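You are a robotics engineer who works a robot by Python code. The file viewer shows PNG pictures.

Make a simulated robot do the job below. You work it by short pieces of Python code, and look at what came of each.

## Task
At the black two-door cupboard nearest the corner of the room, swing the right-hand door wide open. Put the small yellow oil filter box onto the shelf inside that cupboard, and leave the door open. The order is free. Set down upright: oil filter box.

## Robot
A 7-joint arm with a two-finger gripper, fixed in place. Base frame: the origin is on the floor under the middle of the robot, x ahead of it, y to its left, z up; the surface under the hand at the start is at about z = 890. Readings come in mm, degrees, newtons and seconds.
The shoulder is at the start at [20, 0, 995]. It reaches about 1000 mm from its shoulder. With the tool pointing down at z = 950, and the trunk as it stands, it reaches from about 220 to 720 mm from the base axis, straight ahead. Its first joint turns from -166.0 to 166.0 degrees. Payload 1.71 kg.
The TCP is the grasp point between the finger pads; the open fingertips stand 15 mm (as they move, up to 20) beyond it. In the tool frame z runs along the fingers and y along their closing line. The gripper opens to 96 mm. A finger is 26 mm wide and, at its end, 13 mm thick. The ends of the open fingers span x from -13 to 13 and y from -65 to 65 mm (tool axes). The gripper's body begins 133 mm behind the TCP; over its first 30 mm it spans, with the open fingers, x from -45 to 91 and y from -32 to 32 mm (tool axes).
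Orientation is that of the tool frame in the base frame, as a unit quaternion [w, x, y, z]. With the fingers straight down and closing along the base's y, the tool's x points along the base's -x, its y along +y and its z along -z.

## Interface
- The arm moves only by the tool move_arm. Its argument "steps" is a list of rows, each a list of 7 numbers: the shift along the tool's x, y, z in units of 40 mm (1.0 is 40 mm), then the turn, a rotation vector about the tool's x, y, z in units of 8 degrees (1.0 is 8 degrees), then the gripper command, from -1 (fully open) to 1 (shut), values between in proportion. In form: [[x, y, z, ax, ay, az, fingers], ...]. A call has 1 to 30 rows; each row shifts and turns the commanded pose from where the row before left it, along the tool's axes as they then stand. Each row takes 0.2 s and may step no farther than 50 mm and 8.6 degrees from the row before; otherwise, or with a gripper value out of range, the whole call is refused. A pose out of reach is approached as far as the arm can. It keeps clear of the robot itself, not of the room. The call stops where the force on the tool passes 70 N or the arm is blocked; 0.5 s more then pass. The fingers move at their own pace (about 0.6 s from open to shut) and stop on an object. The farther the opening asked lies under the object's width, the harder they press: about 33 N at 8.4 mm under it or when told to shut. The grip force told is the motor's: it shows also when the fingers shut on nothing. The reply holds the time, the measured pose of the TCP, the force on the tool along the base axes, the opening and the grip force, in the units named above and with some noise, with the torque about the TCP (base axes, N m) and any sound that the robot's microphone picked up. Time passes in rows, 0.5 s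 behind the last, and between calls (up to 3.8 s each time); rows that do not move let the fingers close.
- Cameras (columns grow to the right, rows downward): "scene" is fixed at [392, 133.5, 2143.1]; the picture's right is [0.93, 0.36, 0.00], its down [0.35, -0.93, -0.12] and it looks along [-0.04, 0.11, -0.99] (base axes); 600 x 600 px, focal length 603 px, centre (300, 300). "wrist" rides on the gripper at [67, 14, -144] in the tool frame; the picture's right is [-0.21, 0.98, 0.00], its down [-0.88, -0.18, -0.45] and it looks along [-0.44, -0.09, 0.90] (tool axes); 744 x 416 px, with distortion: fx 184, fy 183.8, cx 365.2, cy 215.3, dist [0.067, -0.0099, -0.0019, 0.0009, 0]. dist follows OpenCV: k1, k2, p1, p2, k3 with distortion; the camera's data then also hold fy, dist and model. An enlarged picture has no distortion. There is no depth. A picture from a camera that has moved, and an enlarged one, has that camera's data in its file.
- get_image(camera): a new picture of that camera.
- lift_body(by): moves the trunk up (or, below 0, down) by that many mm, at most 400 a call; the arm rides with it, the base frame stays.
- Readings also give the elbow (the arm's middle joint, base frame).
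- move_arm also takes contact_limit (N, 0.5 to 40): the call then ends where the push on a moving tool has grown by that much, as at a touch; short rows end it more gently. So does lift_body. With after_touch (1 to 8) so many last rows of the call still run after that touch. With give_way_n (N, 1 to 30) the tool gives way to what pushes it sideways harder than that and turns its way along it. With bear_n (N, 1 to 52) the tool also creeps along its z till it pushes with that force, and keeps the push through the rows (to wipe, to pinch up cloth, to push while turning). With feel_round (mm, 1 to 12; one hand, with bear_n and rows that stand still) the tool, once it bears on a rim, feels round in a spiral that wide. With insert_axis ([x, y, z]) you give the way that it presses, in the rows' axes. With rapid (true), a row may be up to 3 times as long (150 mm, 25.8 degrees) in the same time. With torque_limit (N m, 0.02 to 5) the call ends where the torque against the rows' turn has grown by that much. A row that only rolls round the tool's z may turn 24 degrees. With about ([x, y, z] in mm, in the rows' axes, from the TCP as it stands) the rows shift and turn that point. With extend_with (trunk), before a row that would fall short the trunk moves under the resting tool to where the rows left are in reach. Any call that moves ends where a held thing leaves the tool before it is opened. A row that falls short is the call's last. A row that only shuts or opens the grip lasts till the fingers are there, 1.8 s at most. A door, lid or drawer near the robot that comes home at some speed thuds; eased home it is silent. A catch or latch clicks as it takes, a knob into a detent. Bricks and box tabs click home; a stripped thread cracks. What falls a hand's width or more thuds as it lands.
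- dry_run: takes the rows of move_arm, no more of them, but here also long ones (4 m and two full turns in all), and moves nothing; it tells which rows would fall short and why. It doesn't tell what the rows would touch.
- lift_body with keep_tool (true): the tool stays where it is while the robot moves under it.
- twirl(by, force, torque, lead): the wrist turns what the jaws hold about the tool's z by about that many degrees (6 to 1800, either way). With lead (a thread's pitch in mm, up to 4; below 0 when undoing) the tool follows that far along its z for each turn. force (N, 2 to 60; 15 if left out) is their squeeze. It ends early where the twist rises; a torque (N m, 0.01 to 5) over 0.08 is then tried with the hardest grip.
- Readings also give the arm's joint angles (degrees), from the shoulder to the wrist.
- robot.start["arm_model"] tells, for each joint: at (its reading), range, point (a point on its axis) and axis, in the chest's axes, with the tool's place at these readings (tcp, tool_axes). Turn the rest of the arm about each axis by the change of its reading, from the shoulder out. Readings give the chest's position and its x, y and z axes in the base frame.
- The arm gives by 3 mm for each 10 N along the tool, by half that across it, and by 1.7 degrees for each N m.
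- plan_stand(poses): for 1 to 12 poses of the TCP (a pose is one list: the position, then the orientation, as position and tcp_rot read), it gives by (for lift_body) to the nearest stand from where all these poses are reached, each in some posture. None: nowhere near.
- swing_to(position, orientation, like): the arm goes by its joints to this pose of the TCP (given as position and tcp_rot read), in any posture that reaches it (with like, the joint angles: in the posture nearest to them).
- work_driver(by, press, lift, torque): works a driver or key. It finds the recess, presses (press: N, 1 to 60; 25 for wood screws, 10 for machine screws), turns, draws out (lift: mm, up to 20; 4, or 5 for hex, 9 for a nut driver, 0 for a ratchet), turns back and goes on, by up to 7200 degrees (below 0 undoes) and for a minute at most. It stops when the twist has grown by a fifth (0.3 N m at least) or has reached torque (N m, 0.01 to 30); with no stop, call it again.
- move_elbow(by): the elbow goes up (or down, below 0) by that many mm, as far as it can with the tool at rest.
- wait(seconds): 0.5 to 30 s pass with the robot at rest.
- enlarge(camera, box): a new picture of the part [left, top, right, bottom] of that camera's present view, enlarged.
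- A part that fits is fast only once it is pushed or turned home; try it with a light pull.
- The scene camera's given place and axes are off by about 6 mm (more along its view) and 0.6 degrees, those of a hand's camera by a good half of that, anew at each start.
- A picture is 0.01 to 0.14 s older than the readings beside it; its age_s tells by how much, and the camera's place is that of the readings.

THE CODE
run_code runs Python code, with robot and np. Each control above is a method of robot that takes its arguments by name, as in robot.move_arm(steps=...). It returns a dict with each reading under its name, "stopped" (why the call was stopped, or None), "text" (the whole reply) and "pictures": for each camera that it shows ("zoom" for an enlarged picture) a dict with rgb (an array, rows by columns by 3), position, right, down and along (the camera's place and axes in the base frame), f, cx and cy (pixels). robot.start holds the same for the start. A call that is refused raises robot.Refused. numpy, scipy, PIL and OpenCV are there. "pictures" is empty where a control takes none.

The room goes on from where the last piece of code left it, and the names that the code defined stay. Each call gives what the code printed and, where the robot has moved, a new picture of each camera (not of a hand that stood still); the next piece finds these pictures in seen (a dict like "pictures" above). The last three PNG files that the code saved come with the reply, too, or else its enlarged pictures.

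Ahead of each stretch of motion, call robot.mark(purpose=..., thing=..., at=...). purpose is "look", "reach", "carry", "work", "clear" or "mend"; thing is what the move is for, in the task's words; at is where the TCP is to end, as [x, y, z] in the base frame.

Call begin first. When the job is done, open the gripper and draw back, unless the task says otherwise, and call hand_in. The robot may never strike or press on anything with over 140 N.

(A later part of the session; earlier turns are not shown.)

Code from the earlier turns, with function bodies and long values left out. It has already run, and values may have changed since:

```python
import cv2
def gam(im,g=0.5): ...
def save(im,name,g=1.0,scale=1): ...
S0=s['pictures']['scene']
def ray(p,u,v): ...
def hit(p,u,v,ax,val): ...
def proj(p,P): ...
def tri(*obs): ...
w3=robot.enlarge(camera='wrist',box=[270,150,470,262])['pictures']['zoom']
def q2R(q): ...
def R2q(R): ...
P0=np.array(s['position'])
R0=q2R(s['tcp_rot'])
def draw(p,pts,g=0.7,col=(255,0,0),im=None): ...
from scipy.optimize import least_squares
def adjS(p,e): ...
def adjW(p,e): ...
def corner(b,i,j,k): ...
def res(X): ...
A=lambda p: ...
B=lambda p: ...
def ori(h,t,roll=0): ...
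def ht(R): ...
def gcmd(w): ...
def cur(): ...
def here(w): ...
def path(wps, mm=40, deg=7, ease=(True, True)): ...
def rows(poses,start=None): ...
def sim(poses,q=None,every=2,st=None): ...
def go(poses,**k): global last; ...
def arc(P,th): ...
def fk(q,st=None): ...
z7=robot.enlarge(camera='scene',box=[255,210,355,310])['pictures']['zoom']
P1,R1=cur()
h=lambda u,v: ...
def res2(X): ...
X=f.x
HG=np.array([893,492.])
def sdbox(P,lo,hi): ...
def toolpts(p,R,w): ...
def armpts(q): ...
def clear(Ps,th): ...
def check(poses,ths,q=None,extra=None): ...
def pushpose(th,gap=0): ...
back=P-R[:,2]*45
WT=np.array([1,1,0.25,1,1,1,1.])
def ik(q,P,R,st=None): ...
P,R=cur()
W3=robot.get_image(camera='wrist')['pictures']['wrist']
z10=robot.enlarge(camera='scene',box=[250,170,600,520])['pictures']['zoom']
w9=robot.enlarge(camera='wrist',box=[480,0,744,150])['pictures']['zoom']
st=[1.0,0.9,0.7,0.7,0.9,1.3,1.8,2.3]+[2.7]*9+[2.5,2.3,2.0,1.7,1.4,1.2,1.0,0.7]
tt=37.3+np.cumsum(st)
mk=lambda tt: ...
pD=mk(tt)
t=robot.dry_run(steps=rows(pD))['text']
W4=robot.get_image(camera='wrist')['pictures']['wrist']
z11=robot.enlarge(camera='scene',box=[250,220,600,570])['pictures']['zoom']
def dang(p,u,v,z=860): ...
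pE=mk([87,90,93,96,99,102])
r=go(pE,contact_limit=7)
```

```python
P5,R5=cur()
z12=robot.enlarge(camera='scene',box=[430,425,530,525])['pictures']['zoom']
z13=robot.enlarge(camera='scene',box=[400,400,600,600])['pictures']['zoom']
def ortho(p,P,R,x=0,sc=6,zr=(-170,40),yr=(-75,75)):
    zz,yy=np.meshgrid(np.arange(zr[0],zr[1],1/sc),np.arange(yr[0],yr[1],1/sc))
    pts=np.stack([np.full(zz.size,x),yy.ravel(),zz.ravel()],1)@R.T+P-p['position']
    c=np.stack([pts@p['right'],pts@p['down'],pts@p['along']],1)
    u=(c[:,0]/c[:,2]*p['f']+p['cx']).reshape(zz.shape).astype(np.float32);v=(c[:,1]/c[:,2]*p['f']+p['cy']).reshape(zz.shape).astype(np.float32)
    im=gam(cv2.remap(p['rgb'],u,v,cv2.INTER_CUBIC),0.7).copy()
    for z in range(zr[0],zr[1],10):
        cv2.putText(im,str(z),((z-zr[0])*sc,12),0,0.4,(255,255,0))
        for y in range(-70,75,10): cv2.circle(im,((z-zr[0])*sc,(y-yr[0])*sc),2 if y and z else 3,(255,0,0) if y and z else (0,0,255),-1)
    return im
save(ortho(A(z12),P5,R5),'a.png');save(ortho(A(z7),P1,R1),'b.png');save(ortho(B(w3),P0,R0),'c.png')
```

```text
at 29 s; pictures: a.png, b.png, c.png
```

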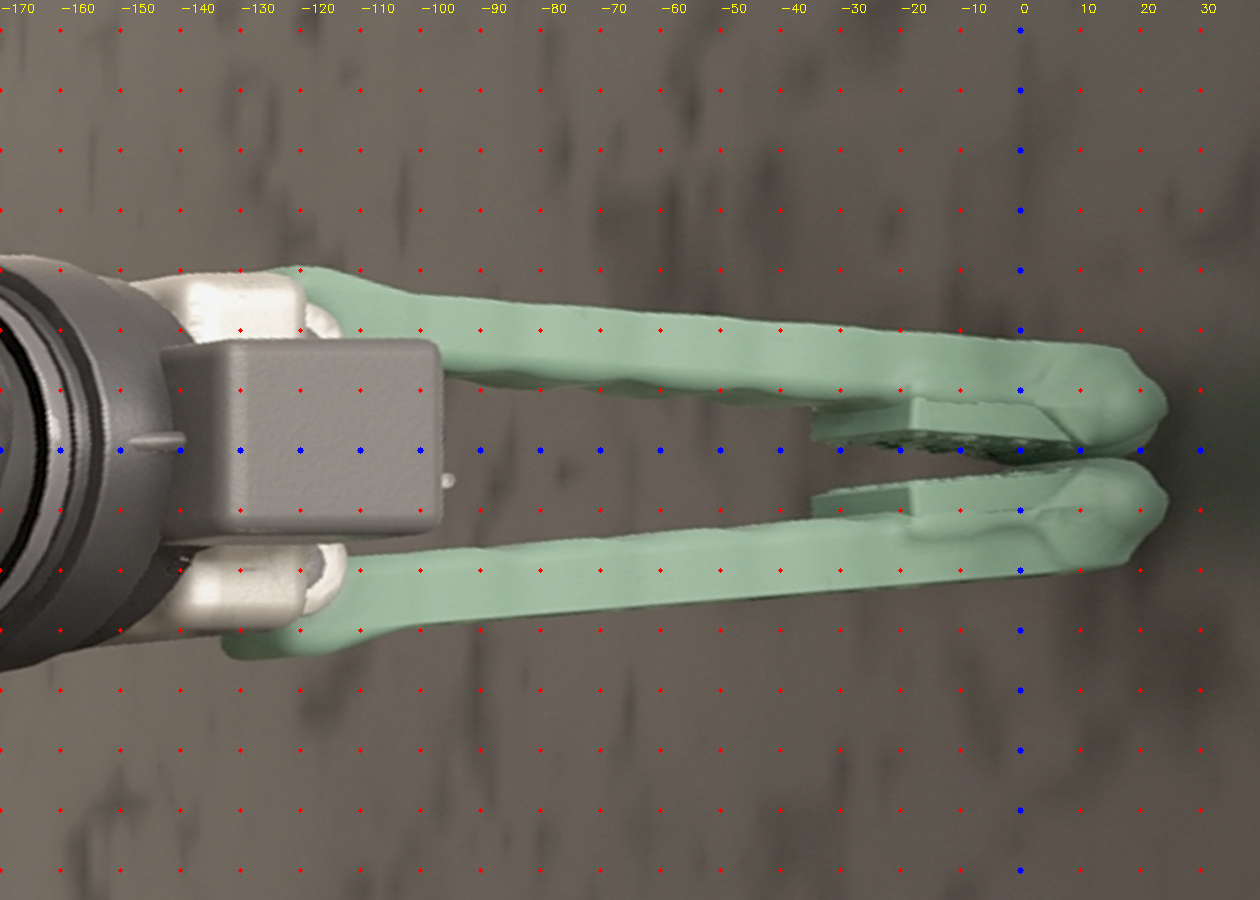

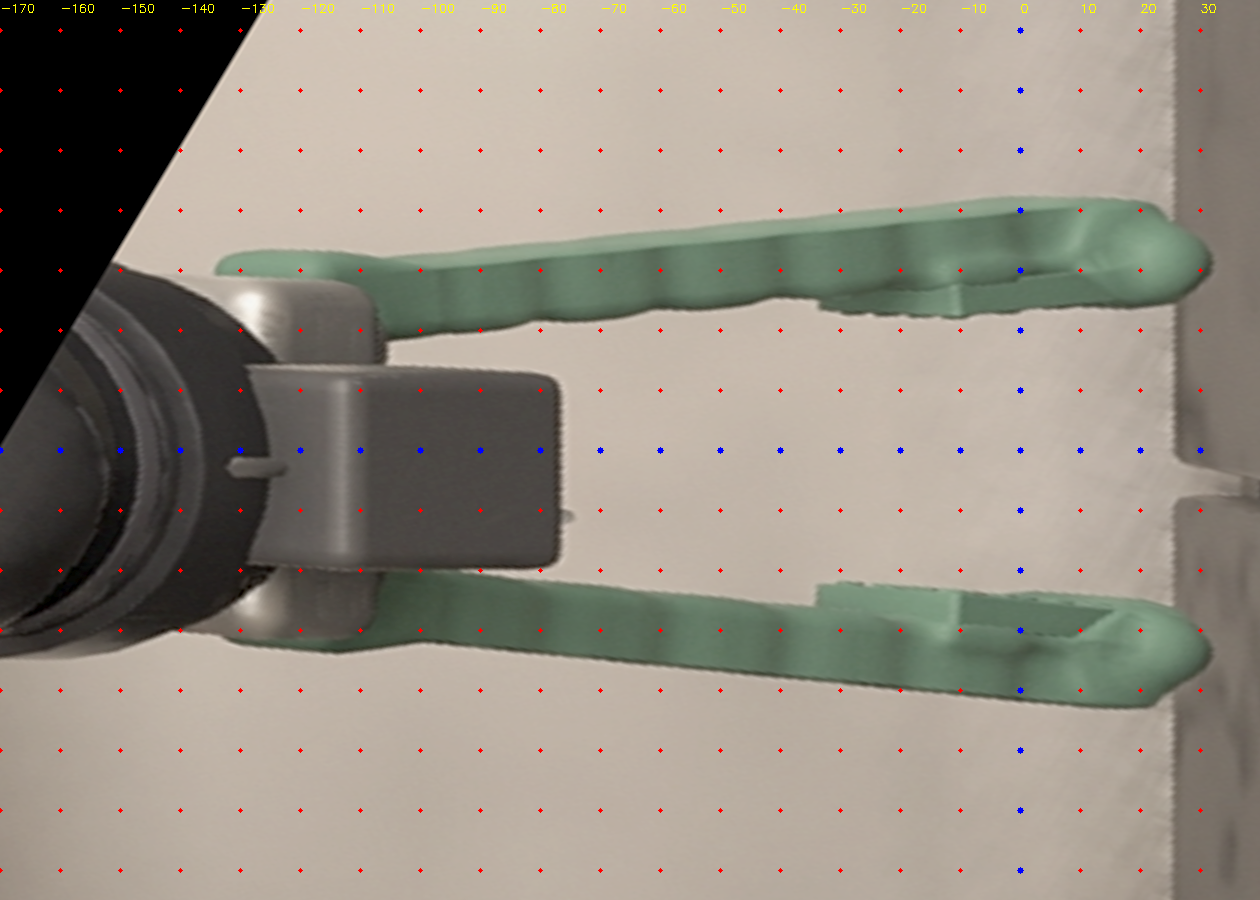

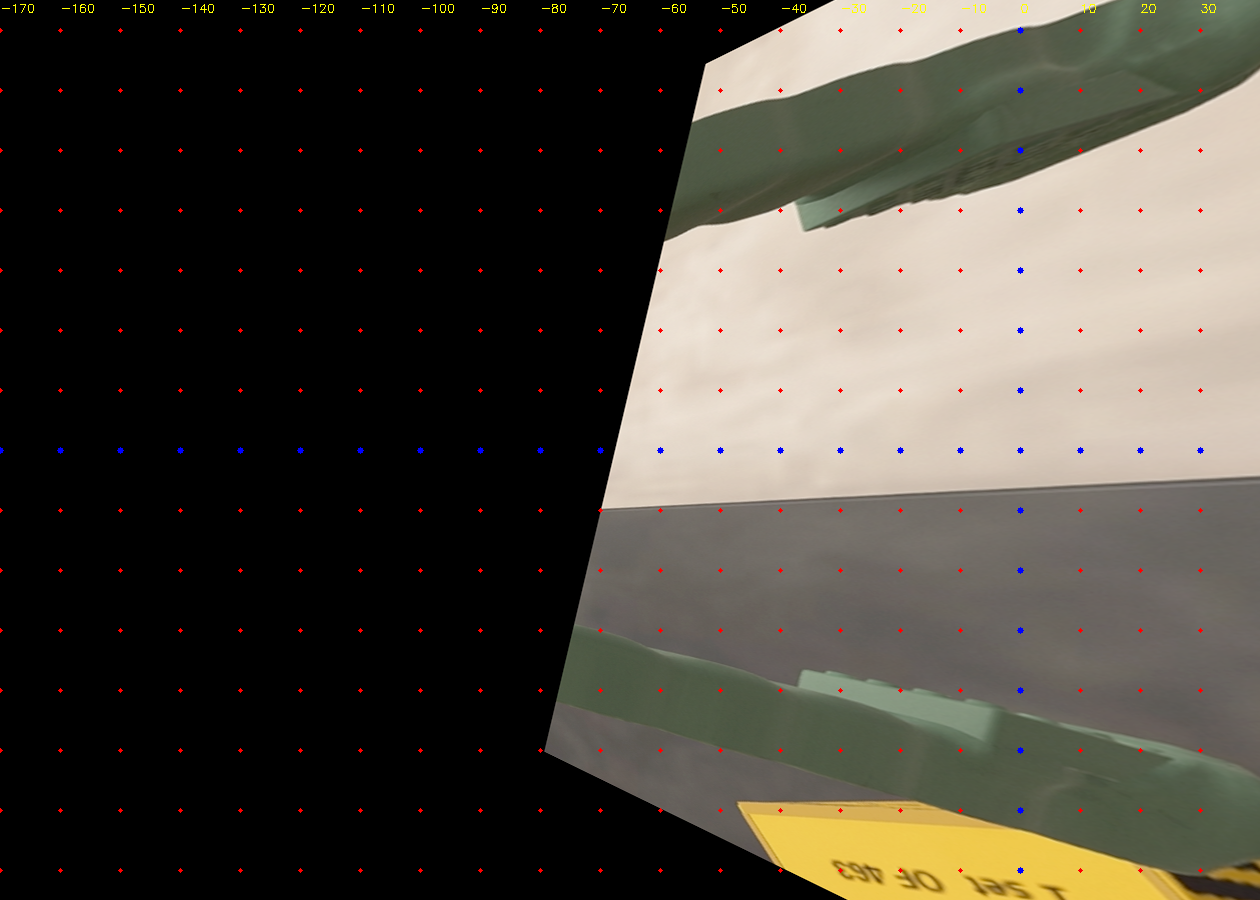

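```python
WT[2]=0.6
bx=X[12:19].copy();hd=bx[3]+90;fw=np.array([np.cos(np.radians(hd)),np.sin(np.radians(hd)),0])
GB=np.array([bx[0],bx[1],bx[2]+bx[6]-6])+15*fw;RB=ori(hd,50);PRE=GB-55*RB[:,2]
print(GB,PRE)
pF=path([here(0),[820,95,808,16,29,20],[570,265,900,76,42,96]],mm=44,deg=7.6)
q=check(pF,95.5)
pG=path([[570,265,900,76,42,96],[425,425,1020,106,48,96],[330,550,1050,119,50,96],[*PRE,hd,50,96]],mm=44,deg=7.6)
q=check(pG,95.5,q)
print(robot.dry_run(steps=rows(pF+pG))['text'],len(pF),len(pG))
BOXT=np.array([RB.T@(corner(bx,i,j,k)-GB) for i in(-1,0,1) for j in(-1,0,1) for k in(0,.25,.5,.75,1)])
PL=np.array([490,610,456+bx[6]-6])
pH=path([[*GB,hd,50,96],[*(GB+[8,-10,45]),hd,50,96],[390,430,1020,106,50,96],[460,365,880,95,50,96],[488,400,660,90,50,96],[490,500,590,90,50,96],[*(PL+[0,0,20]),90,50,96]])
q=check(pH,95.5,q,BOXT)
print(robot.dry_run(steps=rows((pF+pG)[::2]+pH[::2]))['text'])
```

```text
29.] [-13.  55. -14.  91. -28. -33.  30.] 0.0 {'tip': 'door:75', 'fing': 'door:101', 'body': 'door:188', 'arm': 'trunk:119'}
3 [786. 109. 815.] [22. 31.] [-12.  51. -13.  98. -37. -36.  31.] 0.0 {'tip': 'door:107', 'fing': 'door:131', 'body': 'door:215', 'arm': 'trunk:119'}
4 [751. 125. 824.] [28. 32.] [-11.  47. -12. 103. -46. -38.  32.] 0.0 {'tip': 'door:137', 'fing': 'door:160', 'body': 'door:240', 'arm': 'trunk:119'}
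5 [717. 143. 834.] [35. 34.] [-10.  44. -11. 106. -54. -39.  34.] 0.0 {'tip': 'door:165', 'fing': 'door:185', 'body': 'door:263', 'arm': 'trunk:119'}
6 [686. 162. 844.] [42. 36.] [-10.  41. -10. 109. -63. -40.  37.] 0.0 {'tip': 'door:189', 'fing': 'door:207', 'body': 'trunk:280', 'arm': 'trunk:119'}
7 [658. 181. 855.] [49. 37.] [-10.  39.  -9. 111. -72. -41.  40.] 0.0 {'tip': 'door:210', 'fing': 'door:226', 'body': 'trunk:278', 'arm': 'trunk:119'}
8 [632. 201. 866.] [55. 39.] [-11.  36.  -9. 111. -80. -43.  43.] 0.0 {'tip': 'top:222', 'fing': 'top:241', 'body': 'trunk:272', 'arm': 'trunk:119'}
9 [609. 222. 877.] [62. 40.] [-12.  35.  -9. 111. -88. -44.  46.] 0.0 {'tip': 'top:203', 'fing': 'top:224', 'body': 'trunk:270', 'arm': 'trunk:119'}
10 [588. 243. 888.] [69. 41.] [-14.  33.  -9. 110. -96. -46.  50.] 0.0 {'tip': 'top:185', 'fing': 'top:208', 'body': 'trunk:274', 'arm': 'trunk:119'}
11 [576. 258. 896.] [74. 42.] [ -15.   33.   -9.  109. -100.  -48.   52.] 0.0 {'tip': 'top:174', 'fing': 'top:198', 'body': 'trunk:276', 'arm': 'trunk:119'}
12 [570. 265. 900.] [76. 42.] [ -16.   32.   -9.  108. -103.  -49.   53.] 0.0 {'tip': 'top:169', 'fing': 'top:193', 'body': 'trunk:278', 'arm': 'trunk:119'}
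0 [560. 274. 911.] [78. 43.] [ -17.   31.   -9.  107. -105.  -50.   55.] 0.0 {'tip': 'top:162', 'fing': 'top:187', 'body': 'trunk:280', 'arm': 'trunk:119'}
1 [541. 294. 932.] [83. 44.] [ -19.   29.   -9.  106. -111.  -52.   59.] 0.0 {'tip': 'top:150', 'fing': 'top:177', 'body': 'top:282', 'arm': 'trunk:119'}
2 [516. 320. 956.] [89. 45.] [ -23.   27.   -9.  105. -116.  -54.   64.] 0.0 {'tip': 'top:137', 'fing': 'top:167', 'body': 'top:279', 'arm': 'trunk:119'}
3 [491. 348. 978.] [94. 46.] [ -26.   25.   -8.  103. -121.  -56.   68.] 0.0 {'tip': 'top:122', 'fing': 'top:154', 'body': 'top:273', 'arm': 'trunk:119'}
4 [466. 377. 997.] [99. 47.] [ -30.   24.   -8.  101. -124.  -58.   72.] 0.0 {'tip': 'top:111', 'fing': 'top:143', 'body': 'top:263', 'arm': 'trunk:119'}
5 [ 440.  408. 1013.] [104.  48.] [ -34.   23.   -7.   98. -127.  -59.   75.] 0.0 {'tip': 'top:108', 'fing': 'top:138', 'body': 'top:250', 'arm': 'trunk:119'}
6 [ 413.  440. 1025.] [108.  48.] [ -38.   23.   -7.   95. -130.  -61.   78.] 0.0 {'tip': 'top:113', 'fing': 'top:138', 'body': 'top:234', 'arm': 'trunk:119'}
7 [ 387.  472. 1036.] [112.  49.] [ -42.   24.   -6.   92. -132.  -62.   81.] 0.0 {'tip': 'top:124', 'fing': 'top:147', 'body': 'top:219', 'arm': 'trunk:119'}
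8 [ 362.  506. 1045.] [116.  50.] [ -46.   25.   -5.   88. -133.  -63.   85.] 0.0 {'tip': 'top:133', 'fing': 'top:156', 'body': 'top:210', 'arm': 'trunk:119'}
9 [ 336.  541. 1050.] [119.  50.] [ -50.   27.   -5.   84. -135.  -63.   88.] 0.0 {'tip': 'top:137', 'fing': 'top:161', 'body': 'top:203', 'arm': 'trunk:119'}
10 [ 312.  576. 1044.] [120.  50.] [ -54.   29.   -4.   81. -135.  -62.   90.] 0.0 {'tip': 'top:131', 'fing': 'top:155', 'body': 'top:193', 'arm': 'trunk:119'}
11 [ 297.  597. 1032.] [121.  50.] [ -56.   31.   -4.   80. -135.  -60.   91.] 0.0 {'tip': 'top:119', 'fing': 'top:143', 'body': 'top:181', 'arm': 'trunk:119'}
12 [ 290.  608. 1025.] [121.  50.] [ -57.   32.   -4.   79. -135.  -59.   92.] 0.0 {'tip': 'top:113', 'fing': 'top:136', 'body': 'top:175', 'arm': 'trunk:119'}
every row is in reach 13 13
0 [274. 637. 998.] [121.  50.] [ -59.   35.   -4.   78. -134.  -56.   92.] 0.0 {'tip': 'top:86', 'fing': 'top:110', 'body': 'top:148', 'arm': 'trunk:119', 'box': 'top:14'}
1 [ 280.  629. 1028.] [121.  50.] [ -59.   34.   -4.   76. -135.  -59.   94.] 0.0 {'tip': 'top:115', 'fing': 'top:139', 'body': 'top:177', 'arm': 'trunk:119', 'box': 'top:43'}
2 [ 299.  594. 1027.] [119.  50.] [ -56.   31.   -4.   82. -134.  -59.   91.] 0.0 {'tip': 'top:115', 'fing': 'top:139', 'body': 'top:177', 'arm': 'trunk:119', 'box': 'top:43'}
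3 [ 317.  559. 1027.] [117.  50.] [ -53.   27.   -5.   87. -133.  -58.   88.] 0.0 {'tip': 'top:114', 'fing': 'top:138', 'body': 'top:178', 'arm': 'trunk:119', 'box': 'top:42'}
4 [ 335.  524. 1025.] [114.  50.] [ -49.   25.   -5.   92. -132.  -57.   86.] 0.0 {'tip': 'top:113', 'fing': 'top:137', 'body': 'top:187', 'arm': 'trunk:119', 'box': 'top:41'}
5 [ 353.  489. 1024.] [112.  50.] [ -46.   22.   -6.   96. -132.  -57.   83.] 0.0 {'tip': 'top:112', 'fing': 'top:135', 'body': 'top:202', 'arm': 'trunk:119', 'box': 'top:40'}
6 [ 373.  455. 1022.] [109.  50.] [ -42.   20.   -6.   99. -131.  -57.   81.] 0.0 {'tip': 'top:110', 'fing': 'top:134', 'body': 'top:223', 'arm': 'trunk:119', 'box': 'top:38'}
7 [ 396.  423. 1018.] [105.  50.] [ -39.   19.   -7.  102. -130.  -56.   79.] 0.0 {'tip': 'top:108', 'fing': 'top:136', 'body': 'top:245', 'arm': 'trunk:119', 'box': 'top:34'}
8 [416. 401. 994.] [102.  50.] [ -36.   21.   -7.  104. -128.  -54.   75.] 0.0 {'tip': 'top:94', 'fing': 'top:125', 'body': 'top:244', 'arm': 'trunk:119', 'box': 'top:32'}
9 [433. 384. 962.] [99. 50.] [ -33.   23.   -7.  107. -124.  -51.   70.] 0.0 {'tip': 'top:80', 'fing': 'top:112', 'body': 'top:232', 'arm': 'trunk:119', 'box': 'top:48'}
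10 [446. 372. 927.] [97. 50.] [ -31.   26.   -7.  109. -120.  -49.   65.] 0.0 {'tip': 'top:73', 'fing': 'top:102', 'body': 'top:214', 'arm': 'trunk:119', 'box': 'top:62'}
11 [458. 365. 890.] [95. 50.] [ -30.   30.   -7.  110. -116.  -46.   59.] 0.0 {'tip': 'top:77', 'fing': 'top:98', 'body': 'top:194', 'arm': 'trunk:119', 'box': 'top:70'}
12 [466. 366. 851.] [94. 50.] [ -29.   34.   -6.  111. -110.  -43.   54.] 0.0 {'tip': 'top:78', 'fing': 'top:98', 'body': 'top:172', 'arm': 'trunk:119', 'box': 'top:70'}
13 [472. 369. 813.] [93. 50.] [ -28.   39.   -5.  110. -105.  -41.   48.] 0.0 {'tip': 'top:85', 'fing': 'top:97', 'body': 'top:154', 'arm': 'trunk:119', 'box': 'top:73'}
14 [478. 373. 774.] [92. 50.] [-28.  43.  -4. 109. -99. -39.  42.] 0.0 {'tip': 'top:104', 'fing': 'top:105', 'body': 'top:142', 'arm': 'trunk:119', 'box': 'top:92'}
15 [482. 380. 735.] [91. 50.] [-28.  48.  -3. 108. -94. -38.  37.] 0.0 {'tip': 'top:130', 'fing': 'top:122', 'body': 'top:136', 'arm': 'trunk:119', 'box': 'top:119'}
16 [486. 388. 697.] [90. 50.] [-28.  54.  -2. 105. -89. -37.  33.] 0.0 {'tip': 'left:147', 'fing': 'top:141', 'body': 'top:129', 'arm': 'trunk:119', 'box': 'top:151'}
17 [488. 400. 659.] [90. 50.] [-29.  59.  -2. 102. -85. -36.  29.] 0.0 {'tip': 'left:143', 'fing': 'left:154', 'body': 'top:128', 'arm': 'trunk:119', 'box': 'shelf:143'}
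18 [489. 426. 630.] [90. 50.] [-31.  63.  -1.  97. -83. -35.  29.] 0.0 {'tip': 'left:133', 'fing': 'left:142', 'body': 'top:122', 'arm': 'trunk:119', 'box': 'shelf:104'}
19 [490. 459. 608.] [90. 50.] [-33.  67.  -1.  92. -83. -33.  32.] 0.0 {'tip': 'left:127', 'fing': 'left:131', 'body': 'top:106', 'arm': 'trunk:119', 'box': 'shelf:68'}
20 [490. 495. 592.] [90. 50.] [-36.  71.  -0.  85. -85. -31.  37.] 0.0 {'tip': 'shelf:118', 'fing': 'left:127', 'body': 'top:78', 'arm': 'top:91', 'box': 'shelf:45'}
21 [490. 532. 580.] [90. 50.] [-39.  74.  -1.  79. -88. -30.  44.] 0.0 {'tip': 'shelf:106', 'fing': 'left:127', 'body': 'top:50', 'arm': 'top:60', 'box': 'shelf:34'}
22 [490. 571. 571.] [90. 50.] [-42.  78.  -1.  71. -93. -29.  53.] 0.0 {'tip': 'shelf:97', 'fing': 'shelf:121', 'body': 'top:28', 'arm': 'top:30', 'box': 'shelf:25'}
23 [490. 597. 568.] [90. 50.] [-44.  80.  -2.  65. -97. -29.  60.] 0.0 {'tip': 'shelf:94', 'fing': 'shelf:117', 'body': 'top:17', 'arm': 'top:10', 'box': 'shelf:22'}
24 [490. 610. 567.] [90. 50.] [-46.  81.  -3.  62. -99. -29.  64.] 0.0 {'tip': 'shelf:93', 'fing': 'shelf:117', 'body': 'top:13', 'arm': 'top:1', 'box': 'shelf:21'}
every row is in reach
at 29 s; pictures: scene, wrist
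```

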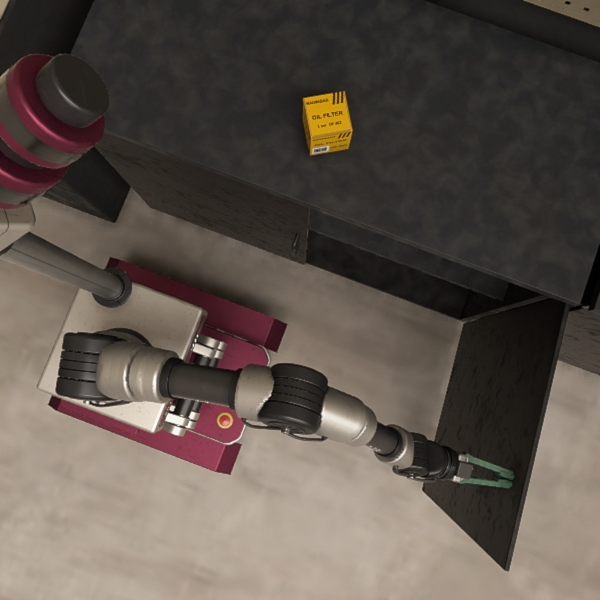

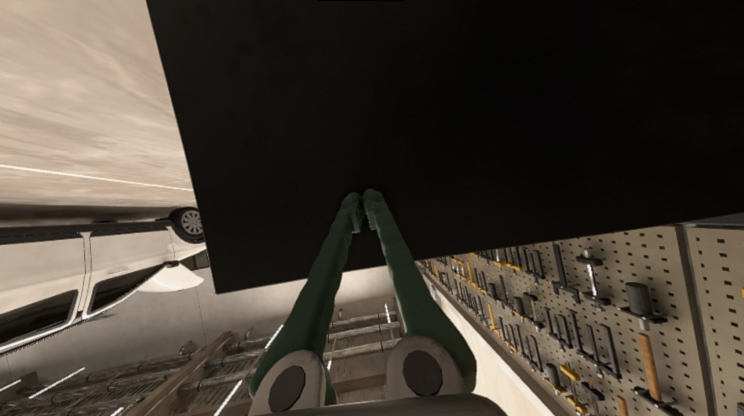

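```python
robot.mark(purpose='clear',thing='right-hand cupboard door',at=pF[-1][0].tolist())
r=go(pF)
P6,R6=cur()
W5=robot.get_image(camera='wrist')['pictures']['wrist']
print('rail',hit(B(W3),*h(1480,475),1,466.7),hit(B(W3),*h(1480,418),1,502),hit(B(W3),*h(1480,560),1,466.7))
u,v=proj(A(S0),P6-R6[:,2]*60)[0]
z14=robot.enlarge(camera='scene',box=[int(u-55),int(v-55),int(u+55),int(v+55)])['pictures']['zoom']
w10=robot.enlarge(camera='wrist',box=[220,0,520,230])['pictures']['zoom']
save(W5['rgb'],'a.png',0.5,2);save(ortho(A(z14),P6,R6),'b.png');save(w10['rgb'],'c.png',0.5,2)
```

```text
t: 31.7
position: [569.4, 265.1, 894.8]
tcp_rot: [0.322, -0.563, 0.72, 0.247]
contact_force: [0.8, 0.5, 0.0]
torque: [0.0, 0.02, 0.01]
grip_width: 96.3
grasp_force: 0.0
joint angles: [-8.9, 32.3, 0.8, 108.6, -105.2, -44.0, 53.3]
elbow: [265.1, 38.0, 1312.9]
joints allow a turn about the tool's z of: [120.0, -270.0]
trunk travel left (down, up): [-74.0, 311.0]
chest position: [15.9, 0.3, 994.3]
chest axes: [[0.9999, 0.0, -0.0167], [0.0, 1.0, -0.0001], [0.0167, 0.0001, 0.9999]]
head/tilt/roll [75.9 42.1 -0.4]
rail [569.3 466.7 858.8] [593.9 502.  838.1] [586.1 466.7 885.8]
at 32 s; pictures: scene, wrist, a.png, b.png, c.png
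```

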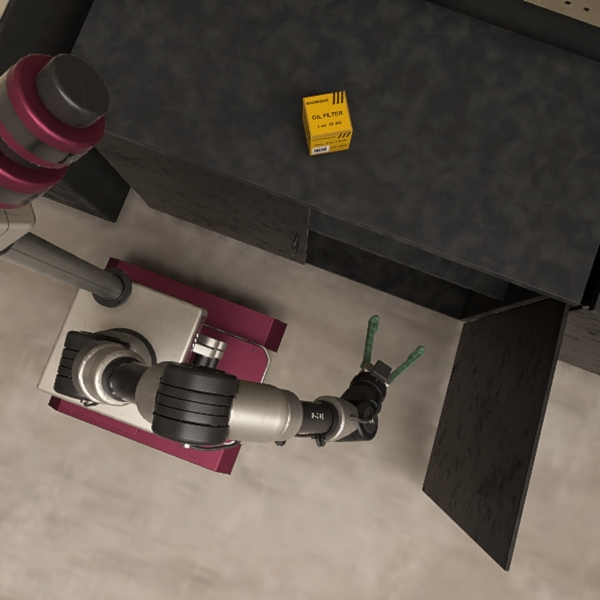

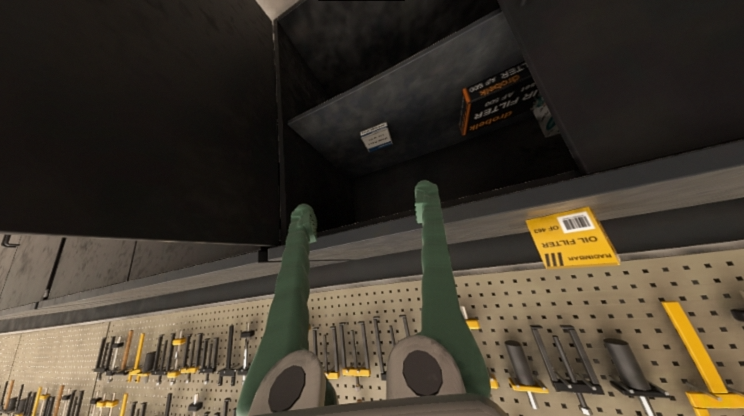

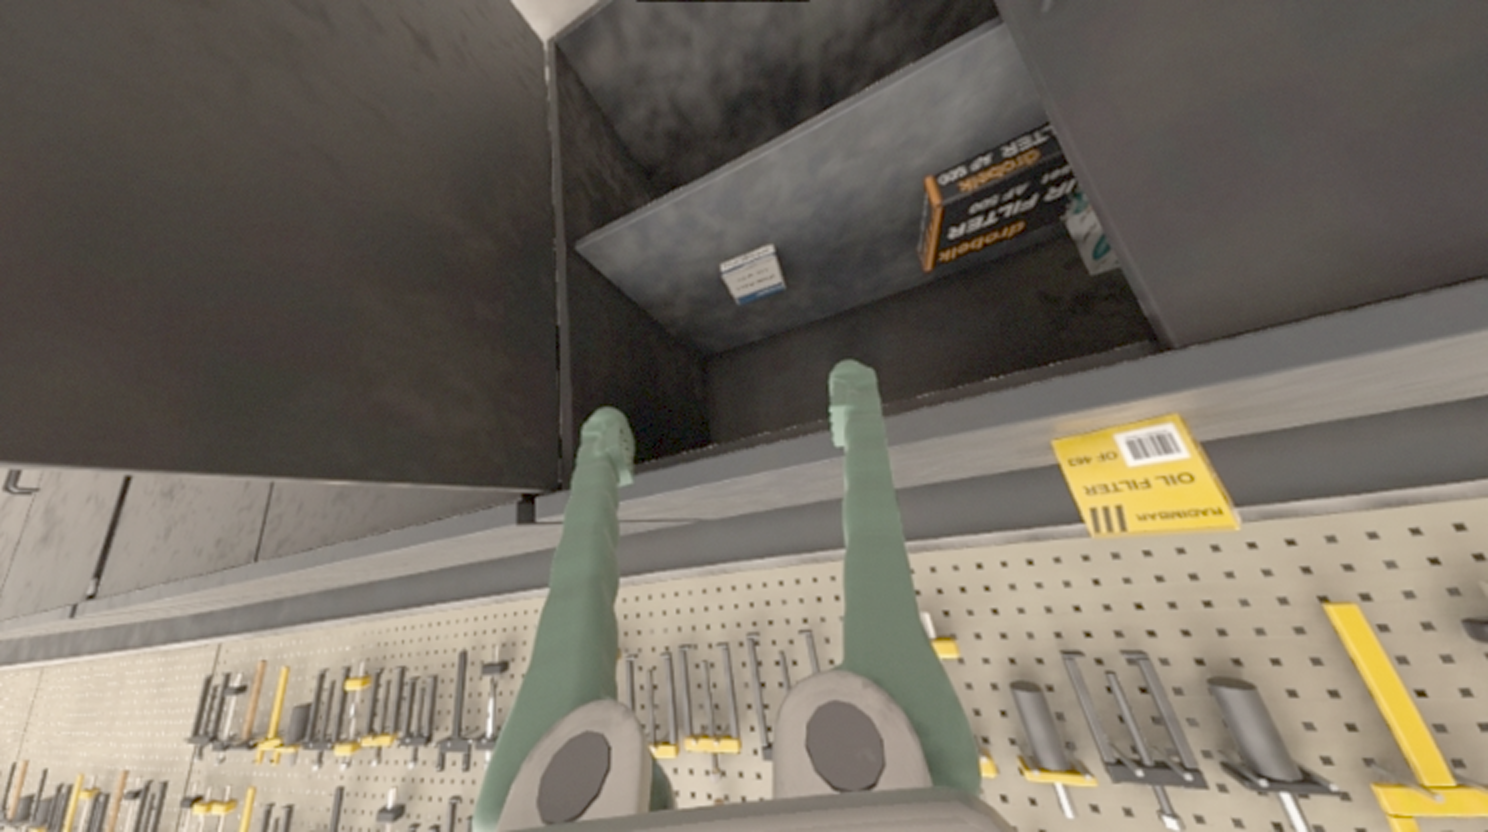

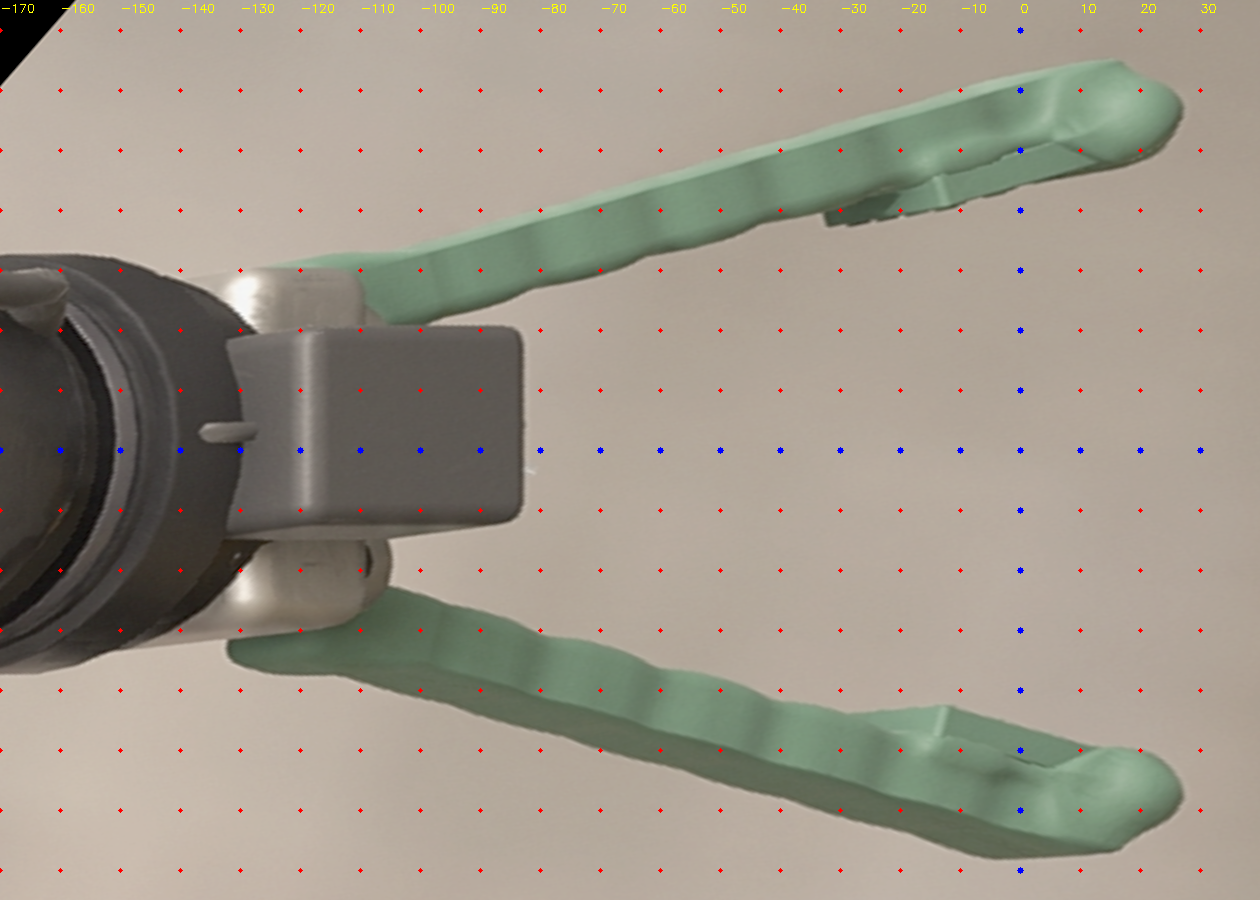

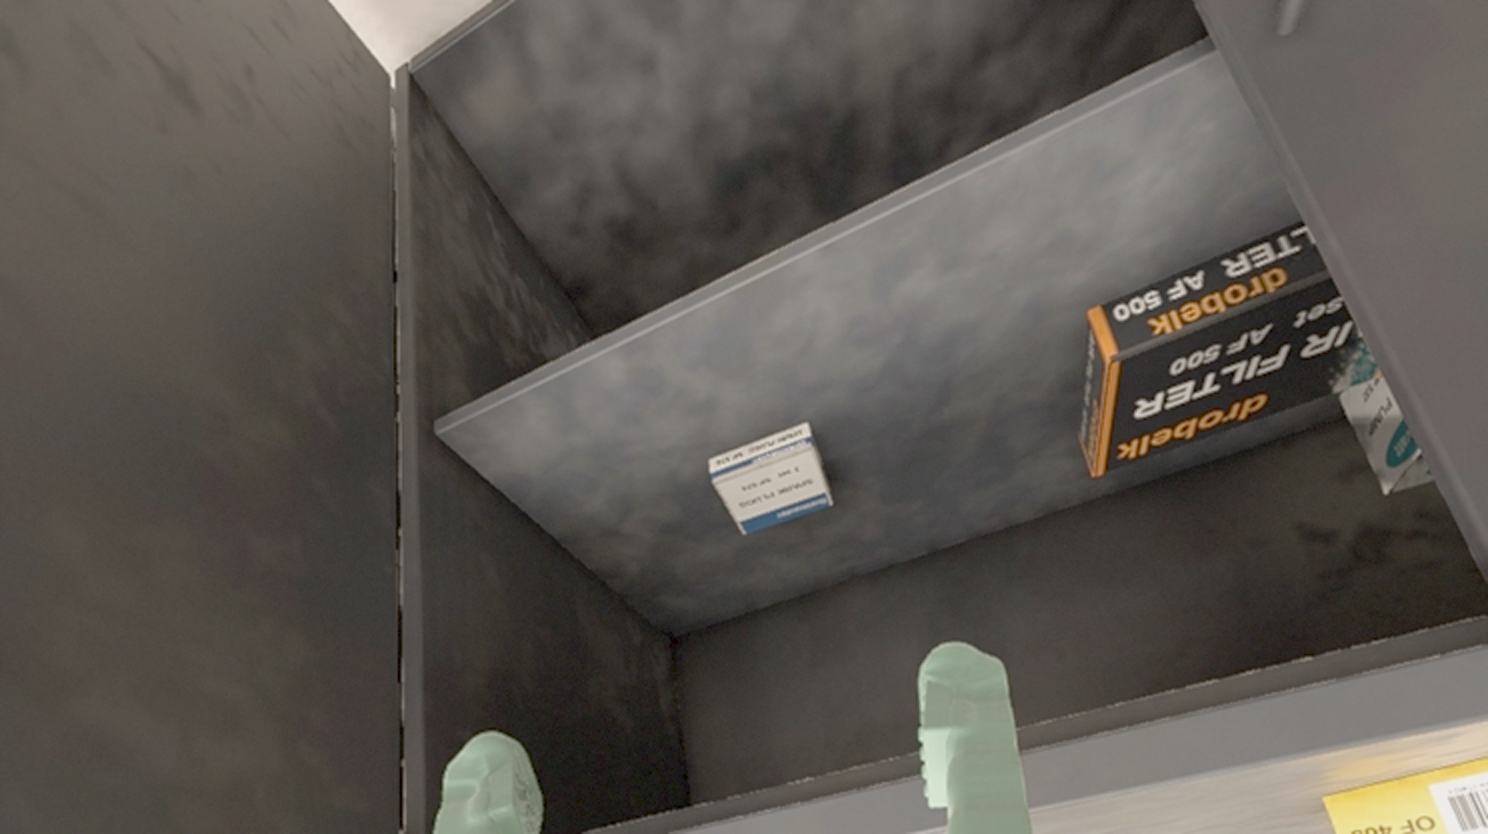

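```python
w11=robot.enlarge(camera='wrist',box=[510,195,635,280])['pictures']['zoom'];save(w11['rgb'],'a.png',0.8,2)
z15=robot.enlarge(camera='scene',box=[278,73,378,173])['pictures']['zoom'];save(z15['rgb'],'b.png',0.8,2)
z16=robot.enlarge(camera='scene',box=[240,300,440,500])['pictures']['zoom'];save(z16['rgb'],'c.png',0.7,2)
b=B(w10)
print('shelf corner',tri((A(z11),*h(868,272)),(B(w9),*h(108,638)),(b,*h(436,433))))
print('shelf front',hit(b,*h(1215,54),2,456),hit(b,*h(800,252),2,456),hit(b,*h(436,433),2,456),'back',hit(b,*h(674,637),2,456))
print('plugs',hit(b,*h(808,423),2,456),hit(b,*h(709,460),2,456),'air',hit(b,*h(1088,310),2,456),hit(b,*h(1078,438),2,456))
print('rail',hit(b,*h(1200,682),1,502),'top lower',hit(b,*h(1200,708),1,466.7),'top upper',hit(b,*h(1200,772),1,466.7))
```

```text
shelf corner (array([875.3, 520.6, 456.1]), [0.9, 1.6, 1.6])
shelf front [286.1 521.7 456. ] [546.2 518.2 456. ] [876.9 520.1 456. ] back [871.3 977.6 456. ]
plugs [585.3 679.2 456. ] [685.  674.9 456. ] air [343.4 680.7 456. ] [339.3 848.1 456. ]
rail [408.1 502.  838.2] top lower [421.4 466.7 859.3] top upper [429.2 466.7 886.5]
at 32 s; pictures: a.png, b.png, c.png
```

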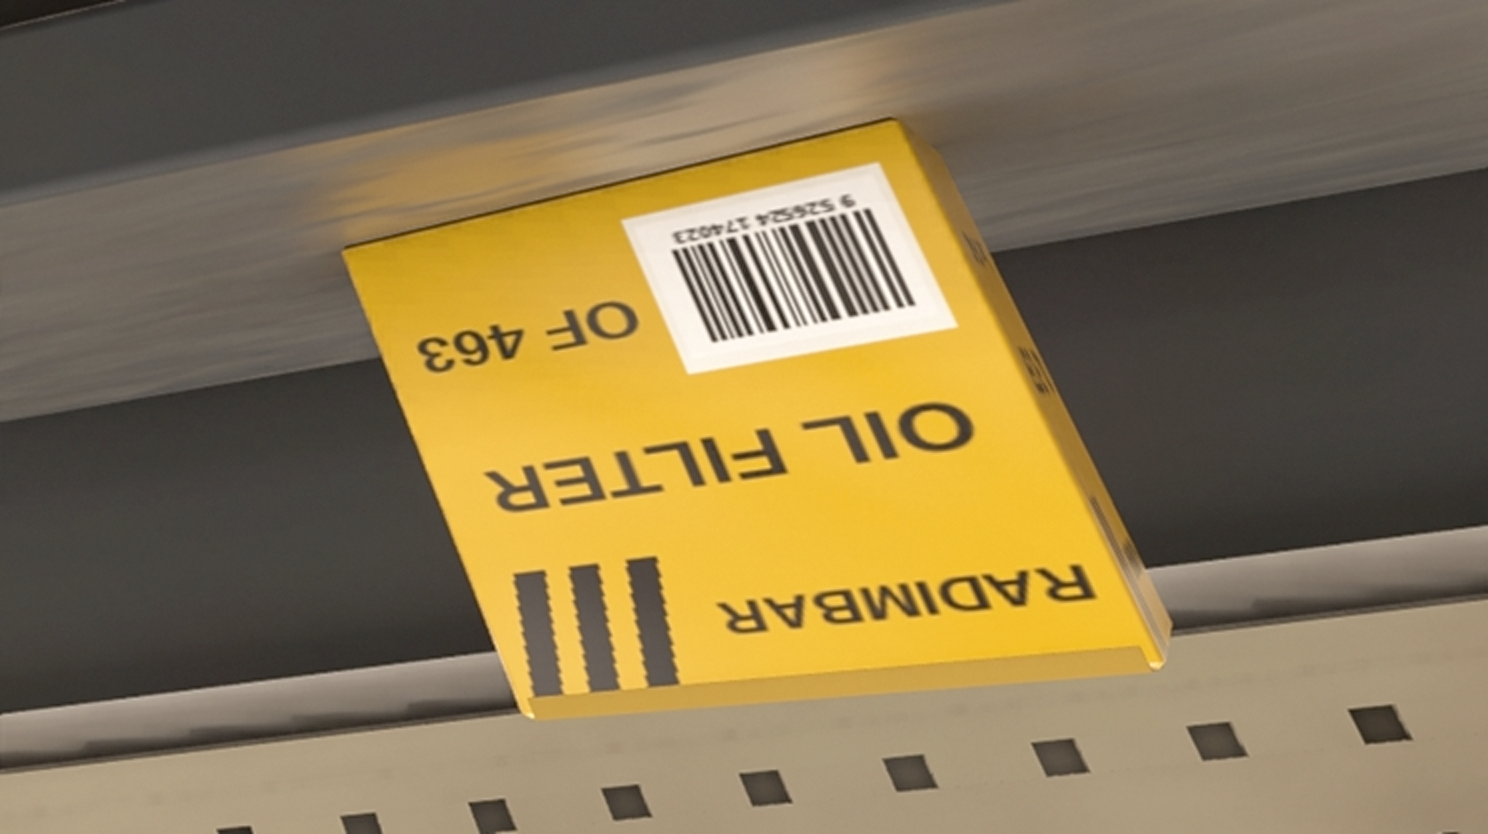

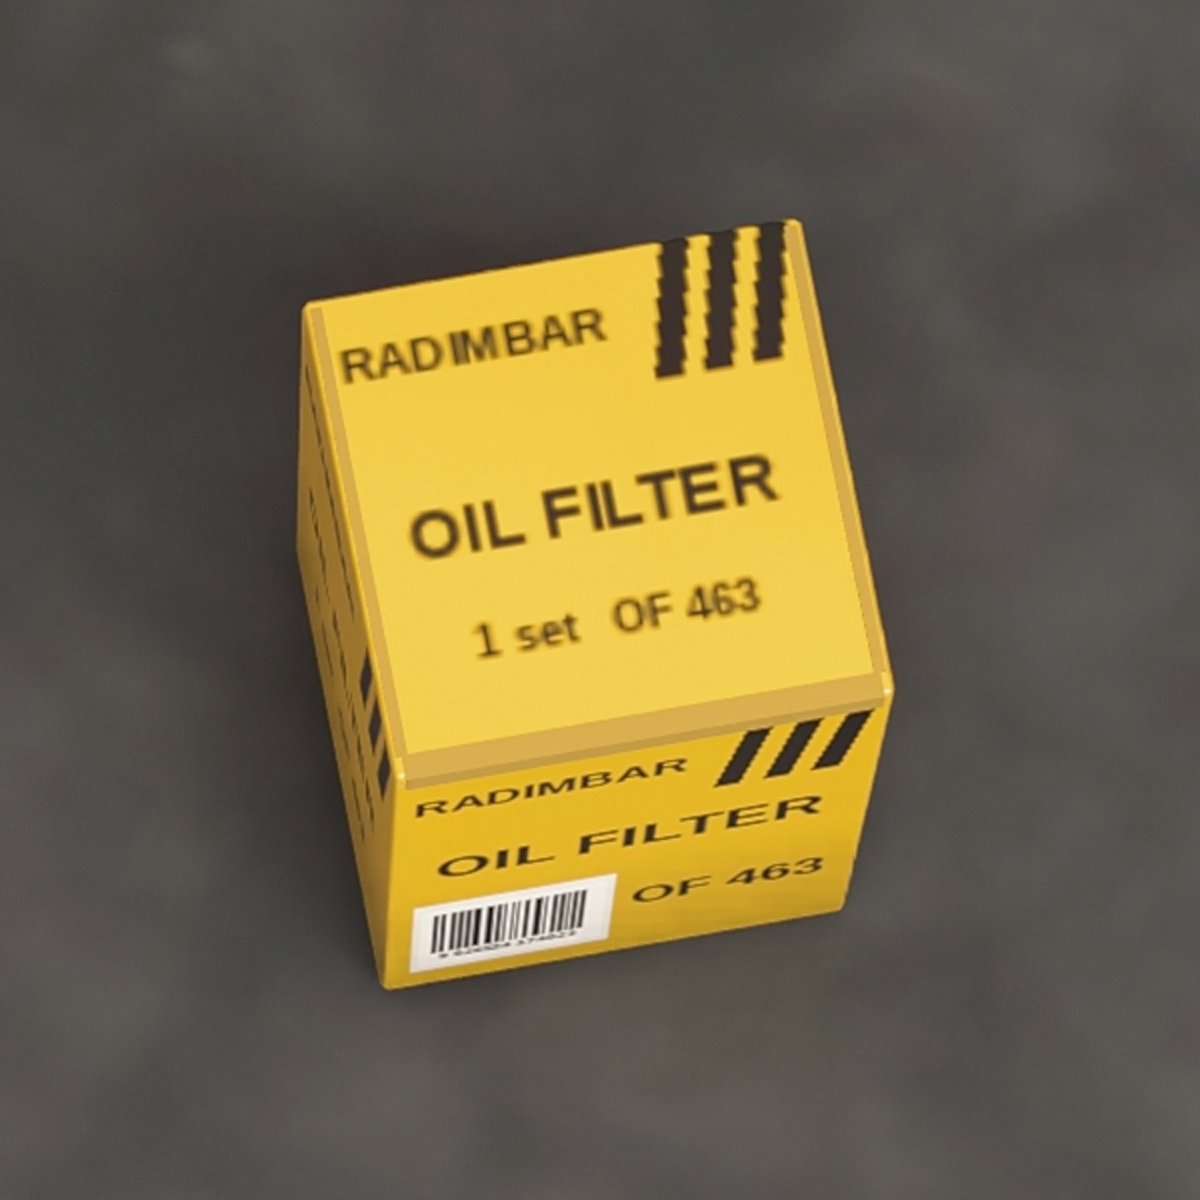

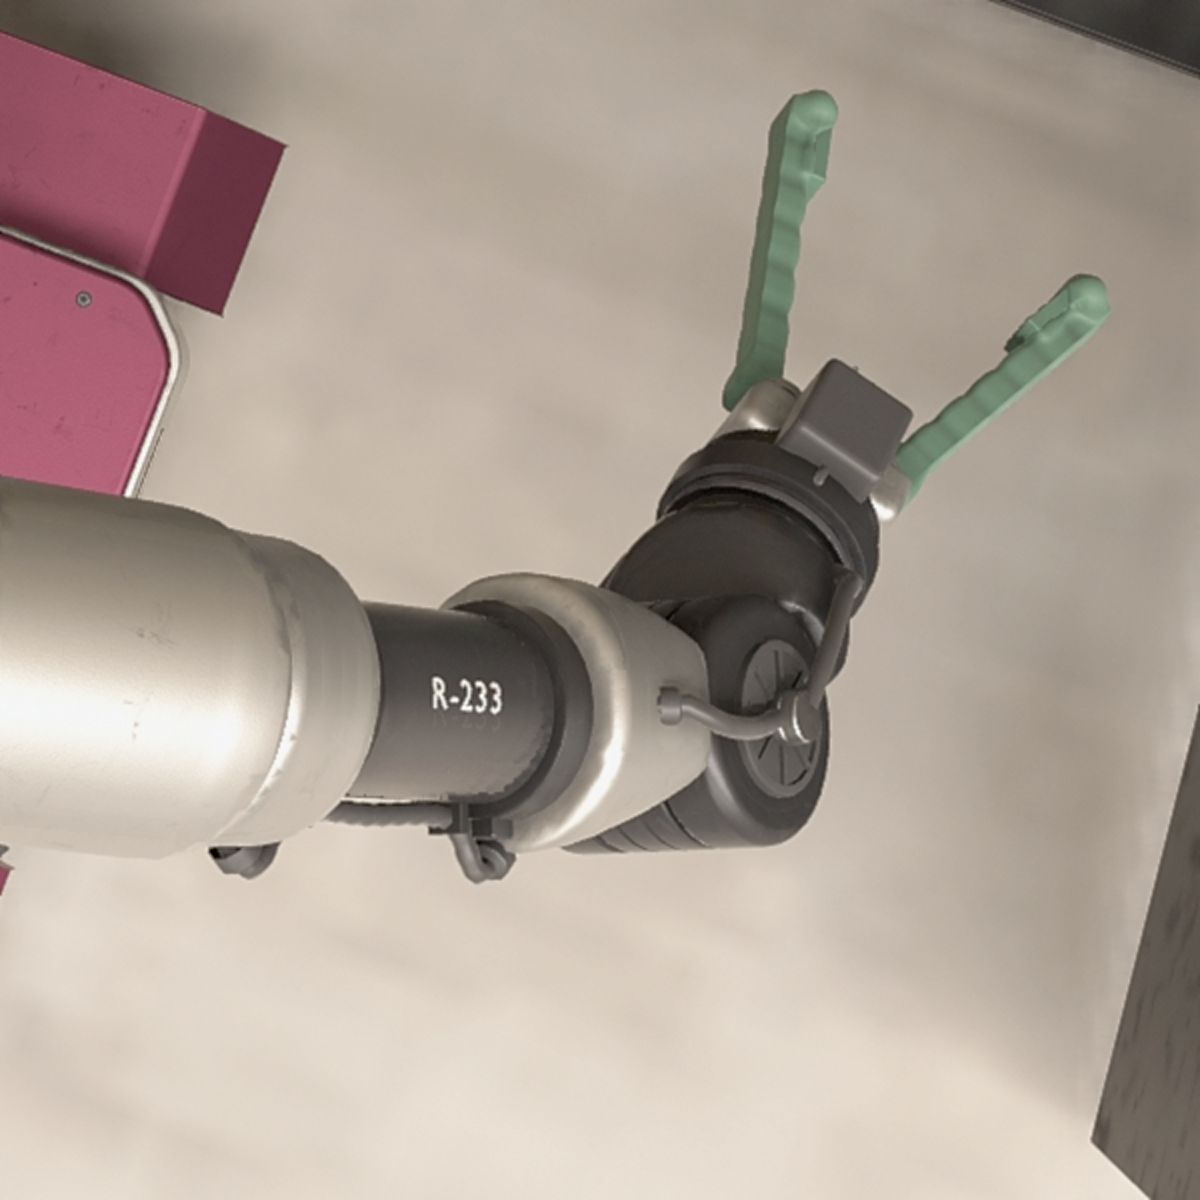

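```python
BOBS=[(w11,[((1,-1,0),h(342,248)),((-1,-1,0),h(895,118)),((1,-1,1),h(524,720)),((-1,-1,1),h(1163,669))])]
def res3(X):
    r=list(res2(X[:31]));eW=X[6:12];b=X[12:19]
    for n,(p,obs) in enumerate(BOBS):
        e=X[31+6*n:37+6*n];r+=list(e[:3]/0.7)+list(e[3:]/0.2)
        a=adjW(p,eW+e)
        for c,uv in obs:r+=list((proj(a,corner(b,*c))[0]-uv)/2)
    return np.array(r)
f=least_squares(res3,np.r_[X[:31],np.zeros(6)]);X=f.x
print(np.round(X[:12],2).tolist(),X[31:]);print('box',X[12:19],np.abs(f.fun).max());eS,eW=X[:6],X[6:12]
TL=48
bx=X[12:19].copy();hd=bx[3]+90;fw=np.array([np.cos(np.radians(hd)),np.sin(np.radians(hd)),0])
GB=np.array([bx[0],bx[1],bx[2]+bx[6]-6])+15*fw;RB=ori(hd,TL);PRE=GB-50*RB[:,2]
print(GB,PRE)
pG=path([here(96),[425,425,1015,106,46,96],[335,540,1045,119,TL,96],[*PRE,hd,TL,96]],mm=44,deg=7.6)
t=robot.dry_run(steps=rows(pG))['text'];print(t)
if t.startswith('every'):
    robot.mark(purpose='reach',thing='oil filter box',at=GB.tolist())
    r=go(pG)
P7,R7=cur()
w12=robot.enlarge(camera='wrist',box=[280,75,450,235])['pictures']['zoom']
z17=robot.enlarge(camera='scene',box=[278,73,378,173])['pictures']['zoom']
cs=[corner(bx,i,j,k) for i in(-1,1) for j in(-1,1) for k in(0,1)]
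save(draw(B(w12),cs,0.9),'a.png',1,2);save(z17['rgb'],'b.png',0.8,2)
```

```text
[5.21, 2.16, -4.11, -0.08, -0.41, -0.19, 0.23, 0.3, -4.41, -0.0, 0.08, -0.32] [ 0.   0.2 -0.1 -0.1 -0.  -0.1]
box [279.6 626.1 890.2  31.   83.5  84.3  98.6] 1.7650371268804161
[271.9 639.  982.7] [ 289.1  610.3 1019.9]
every row is in reach
t: 34.8
position: [288.0, 608.4, 1023.0]
tcp_rot: [-0.175, 0.814, -0.459, -0.312]
contact_force: [0.6, 0.1, -0.5]
torque: [-0.01, 0.01, 0.02]
grip_width: 96.3
grasp_force: 0.0
joint angles: [-50.0, 32.3, 6.0, 80.5, -137.8, -56.3, 92.3]
elbow: [176.5, 192.2, 1315.8]
joints allow a turn about the tool's z of: [90.0, -280.0]
trunk travel left (down, up): [-74.0, 311.0]
chest position: [15.8, 0.2, 994.3]
chest axes: [[0.9999, 0.0, -0.0166], [0.0, 1.0, 0.0001], [0.0166, -0.0001, 0.9999]]
head/tilt/roll [121.2  48.1   0.1]
at 35 s; pictures: scene, wrist, a.png, b.png
```

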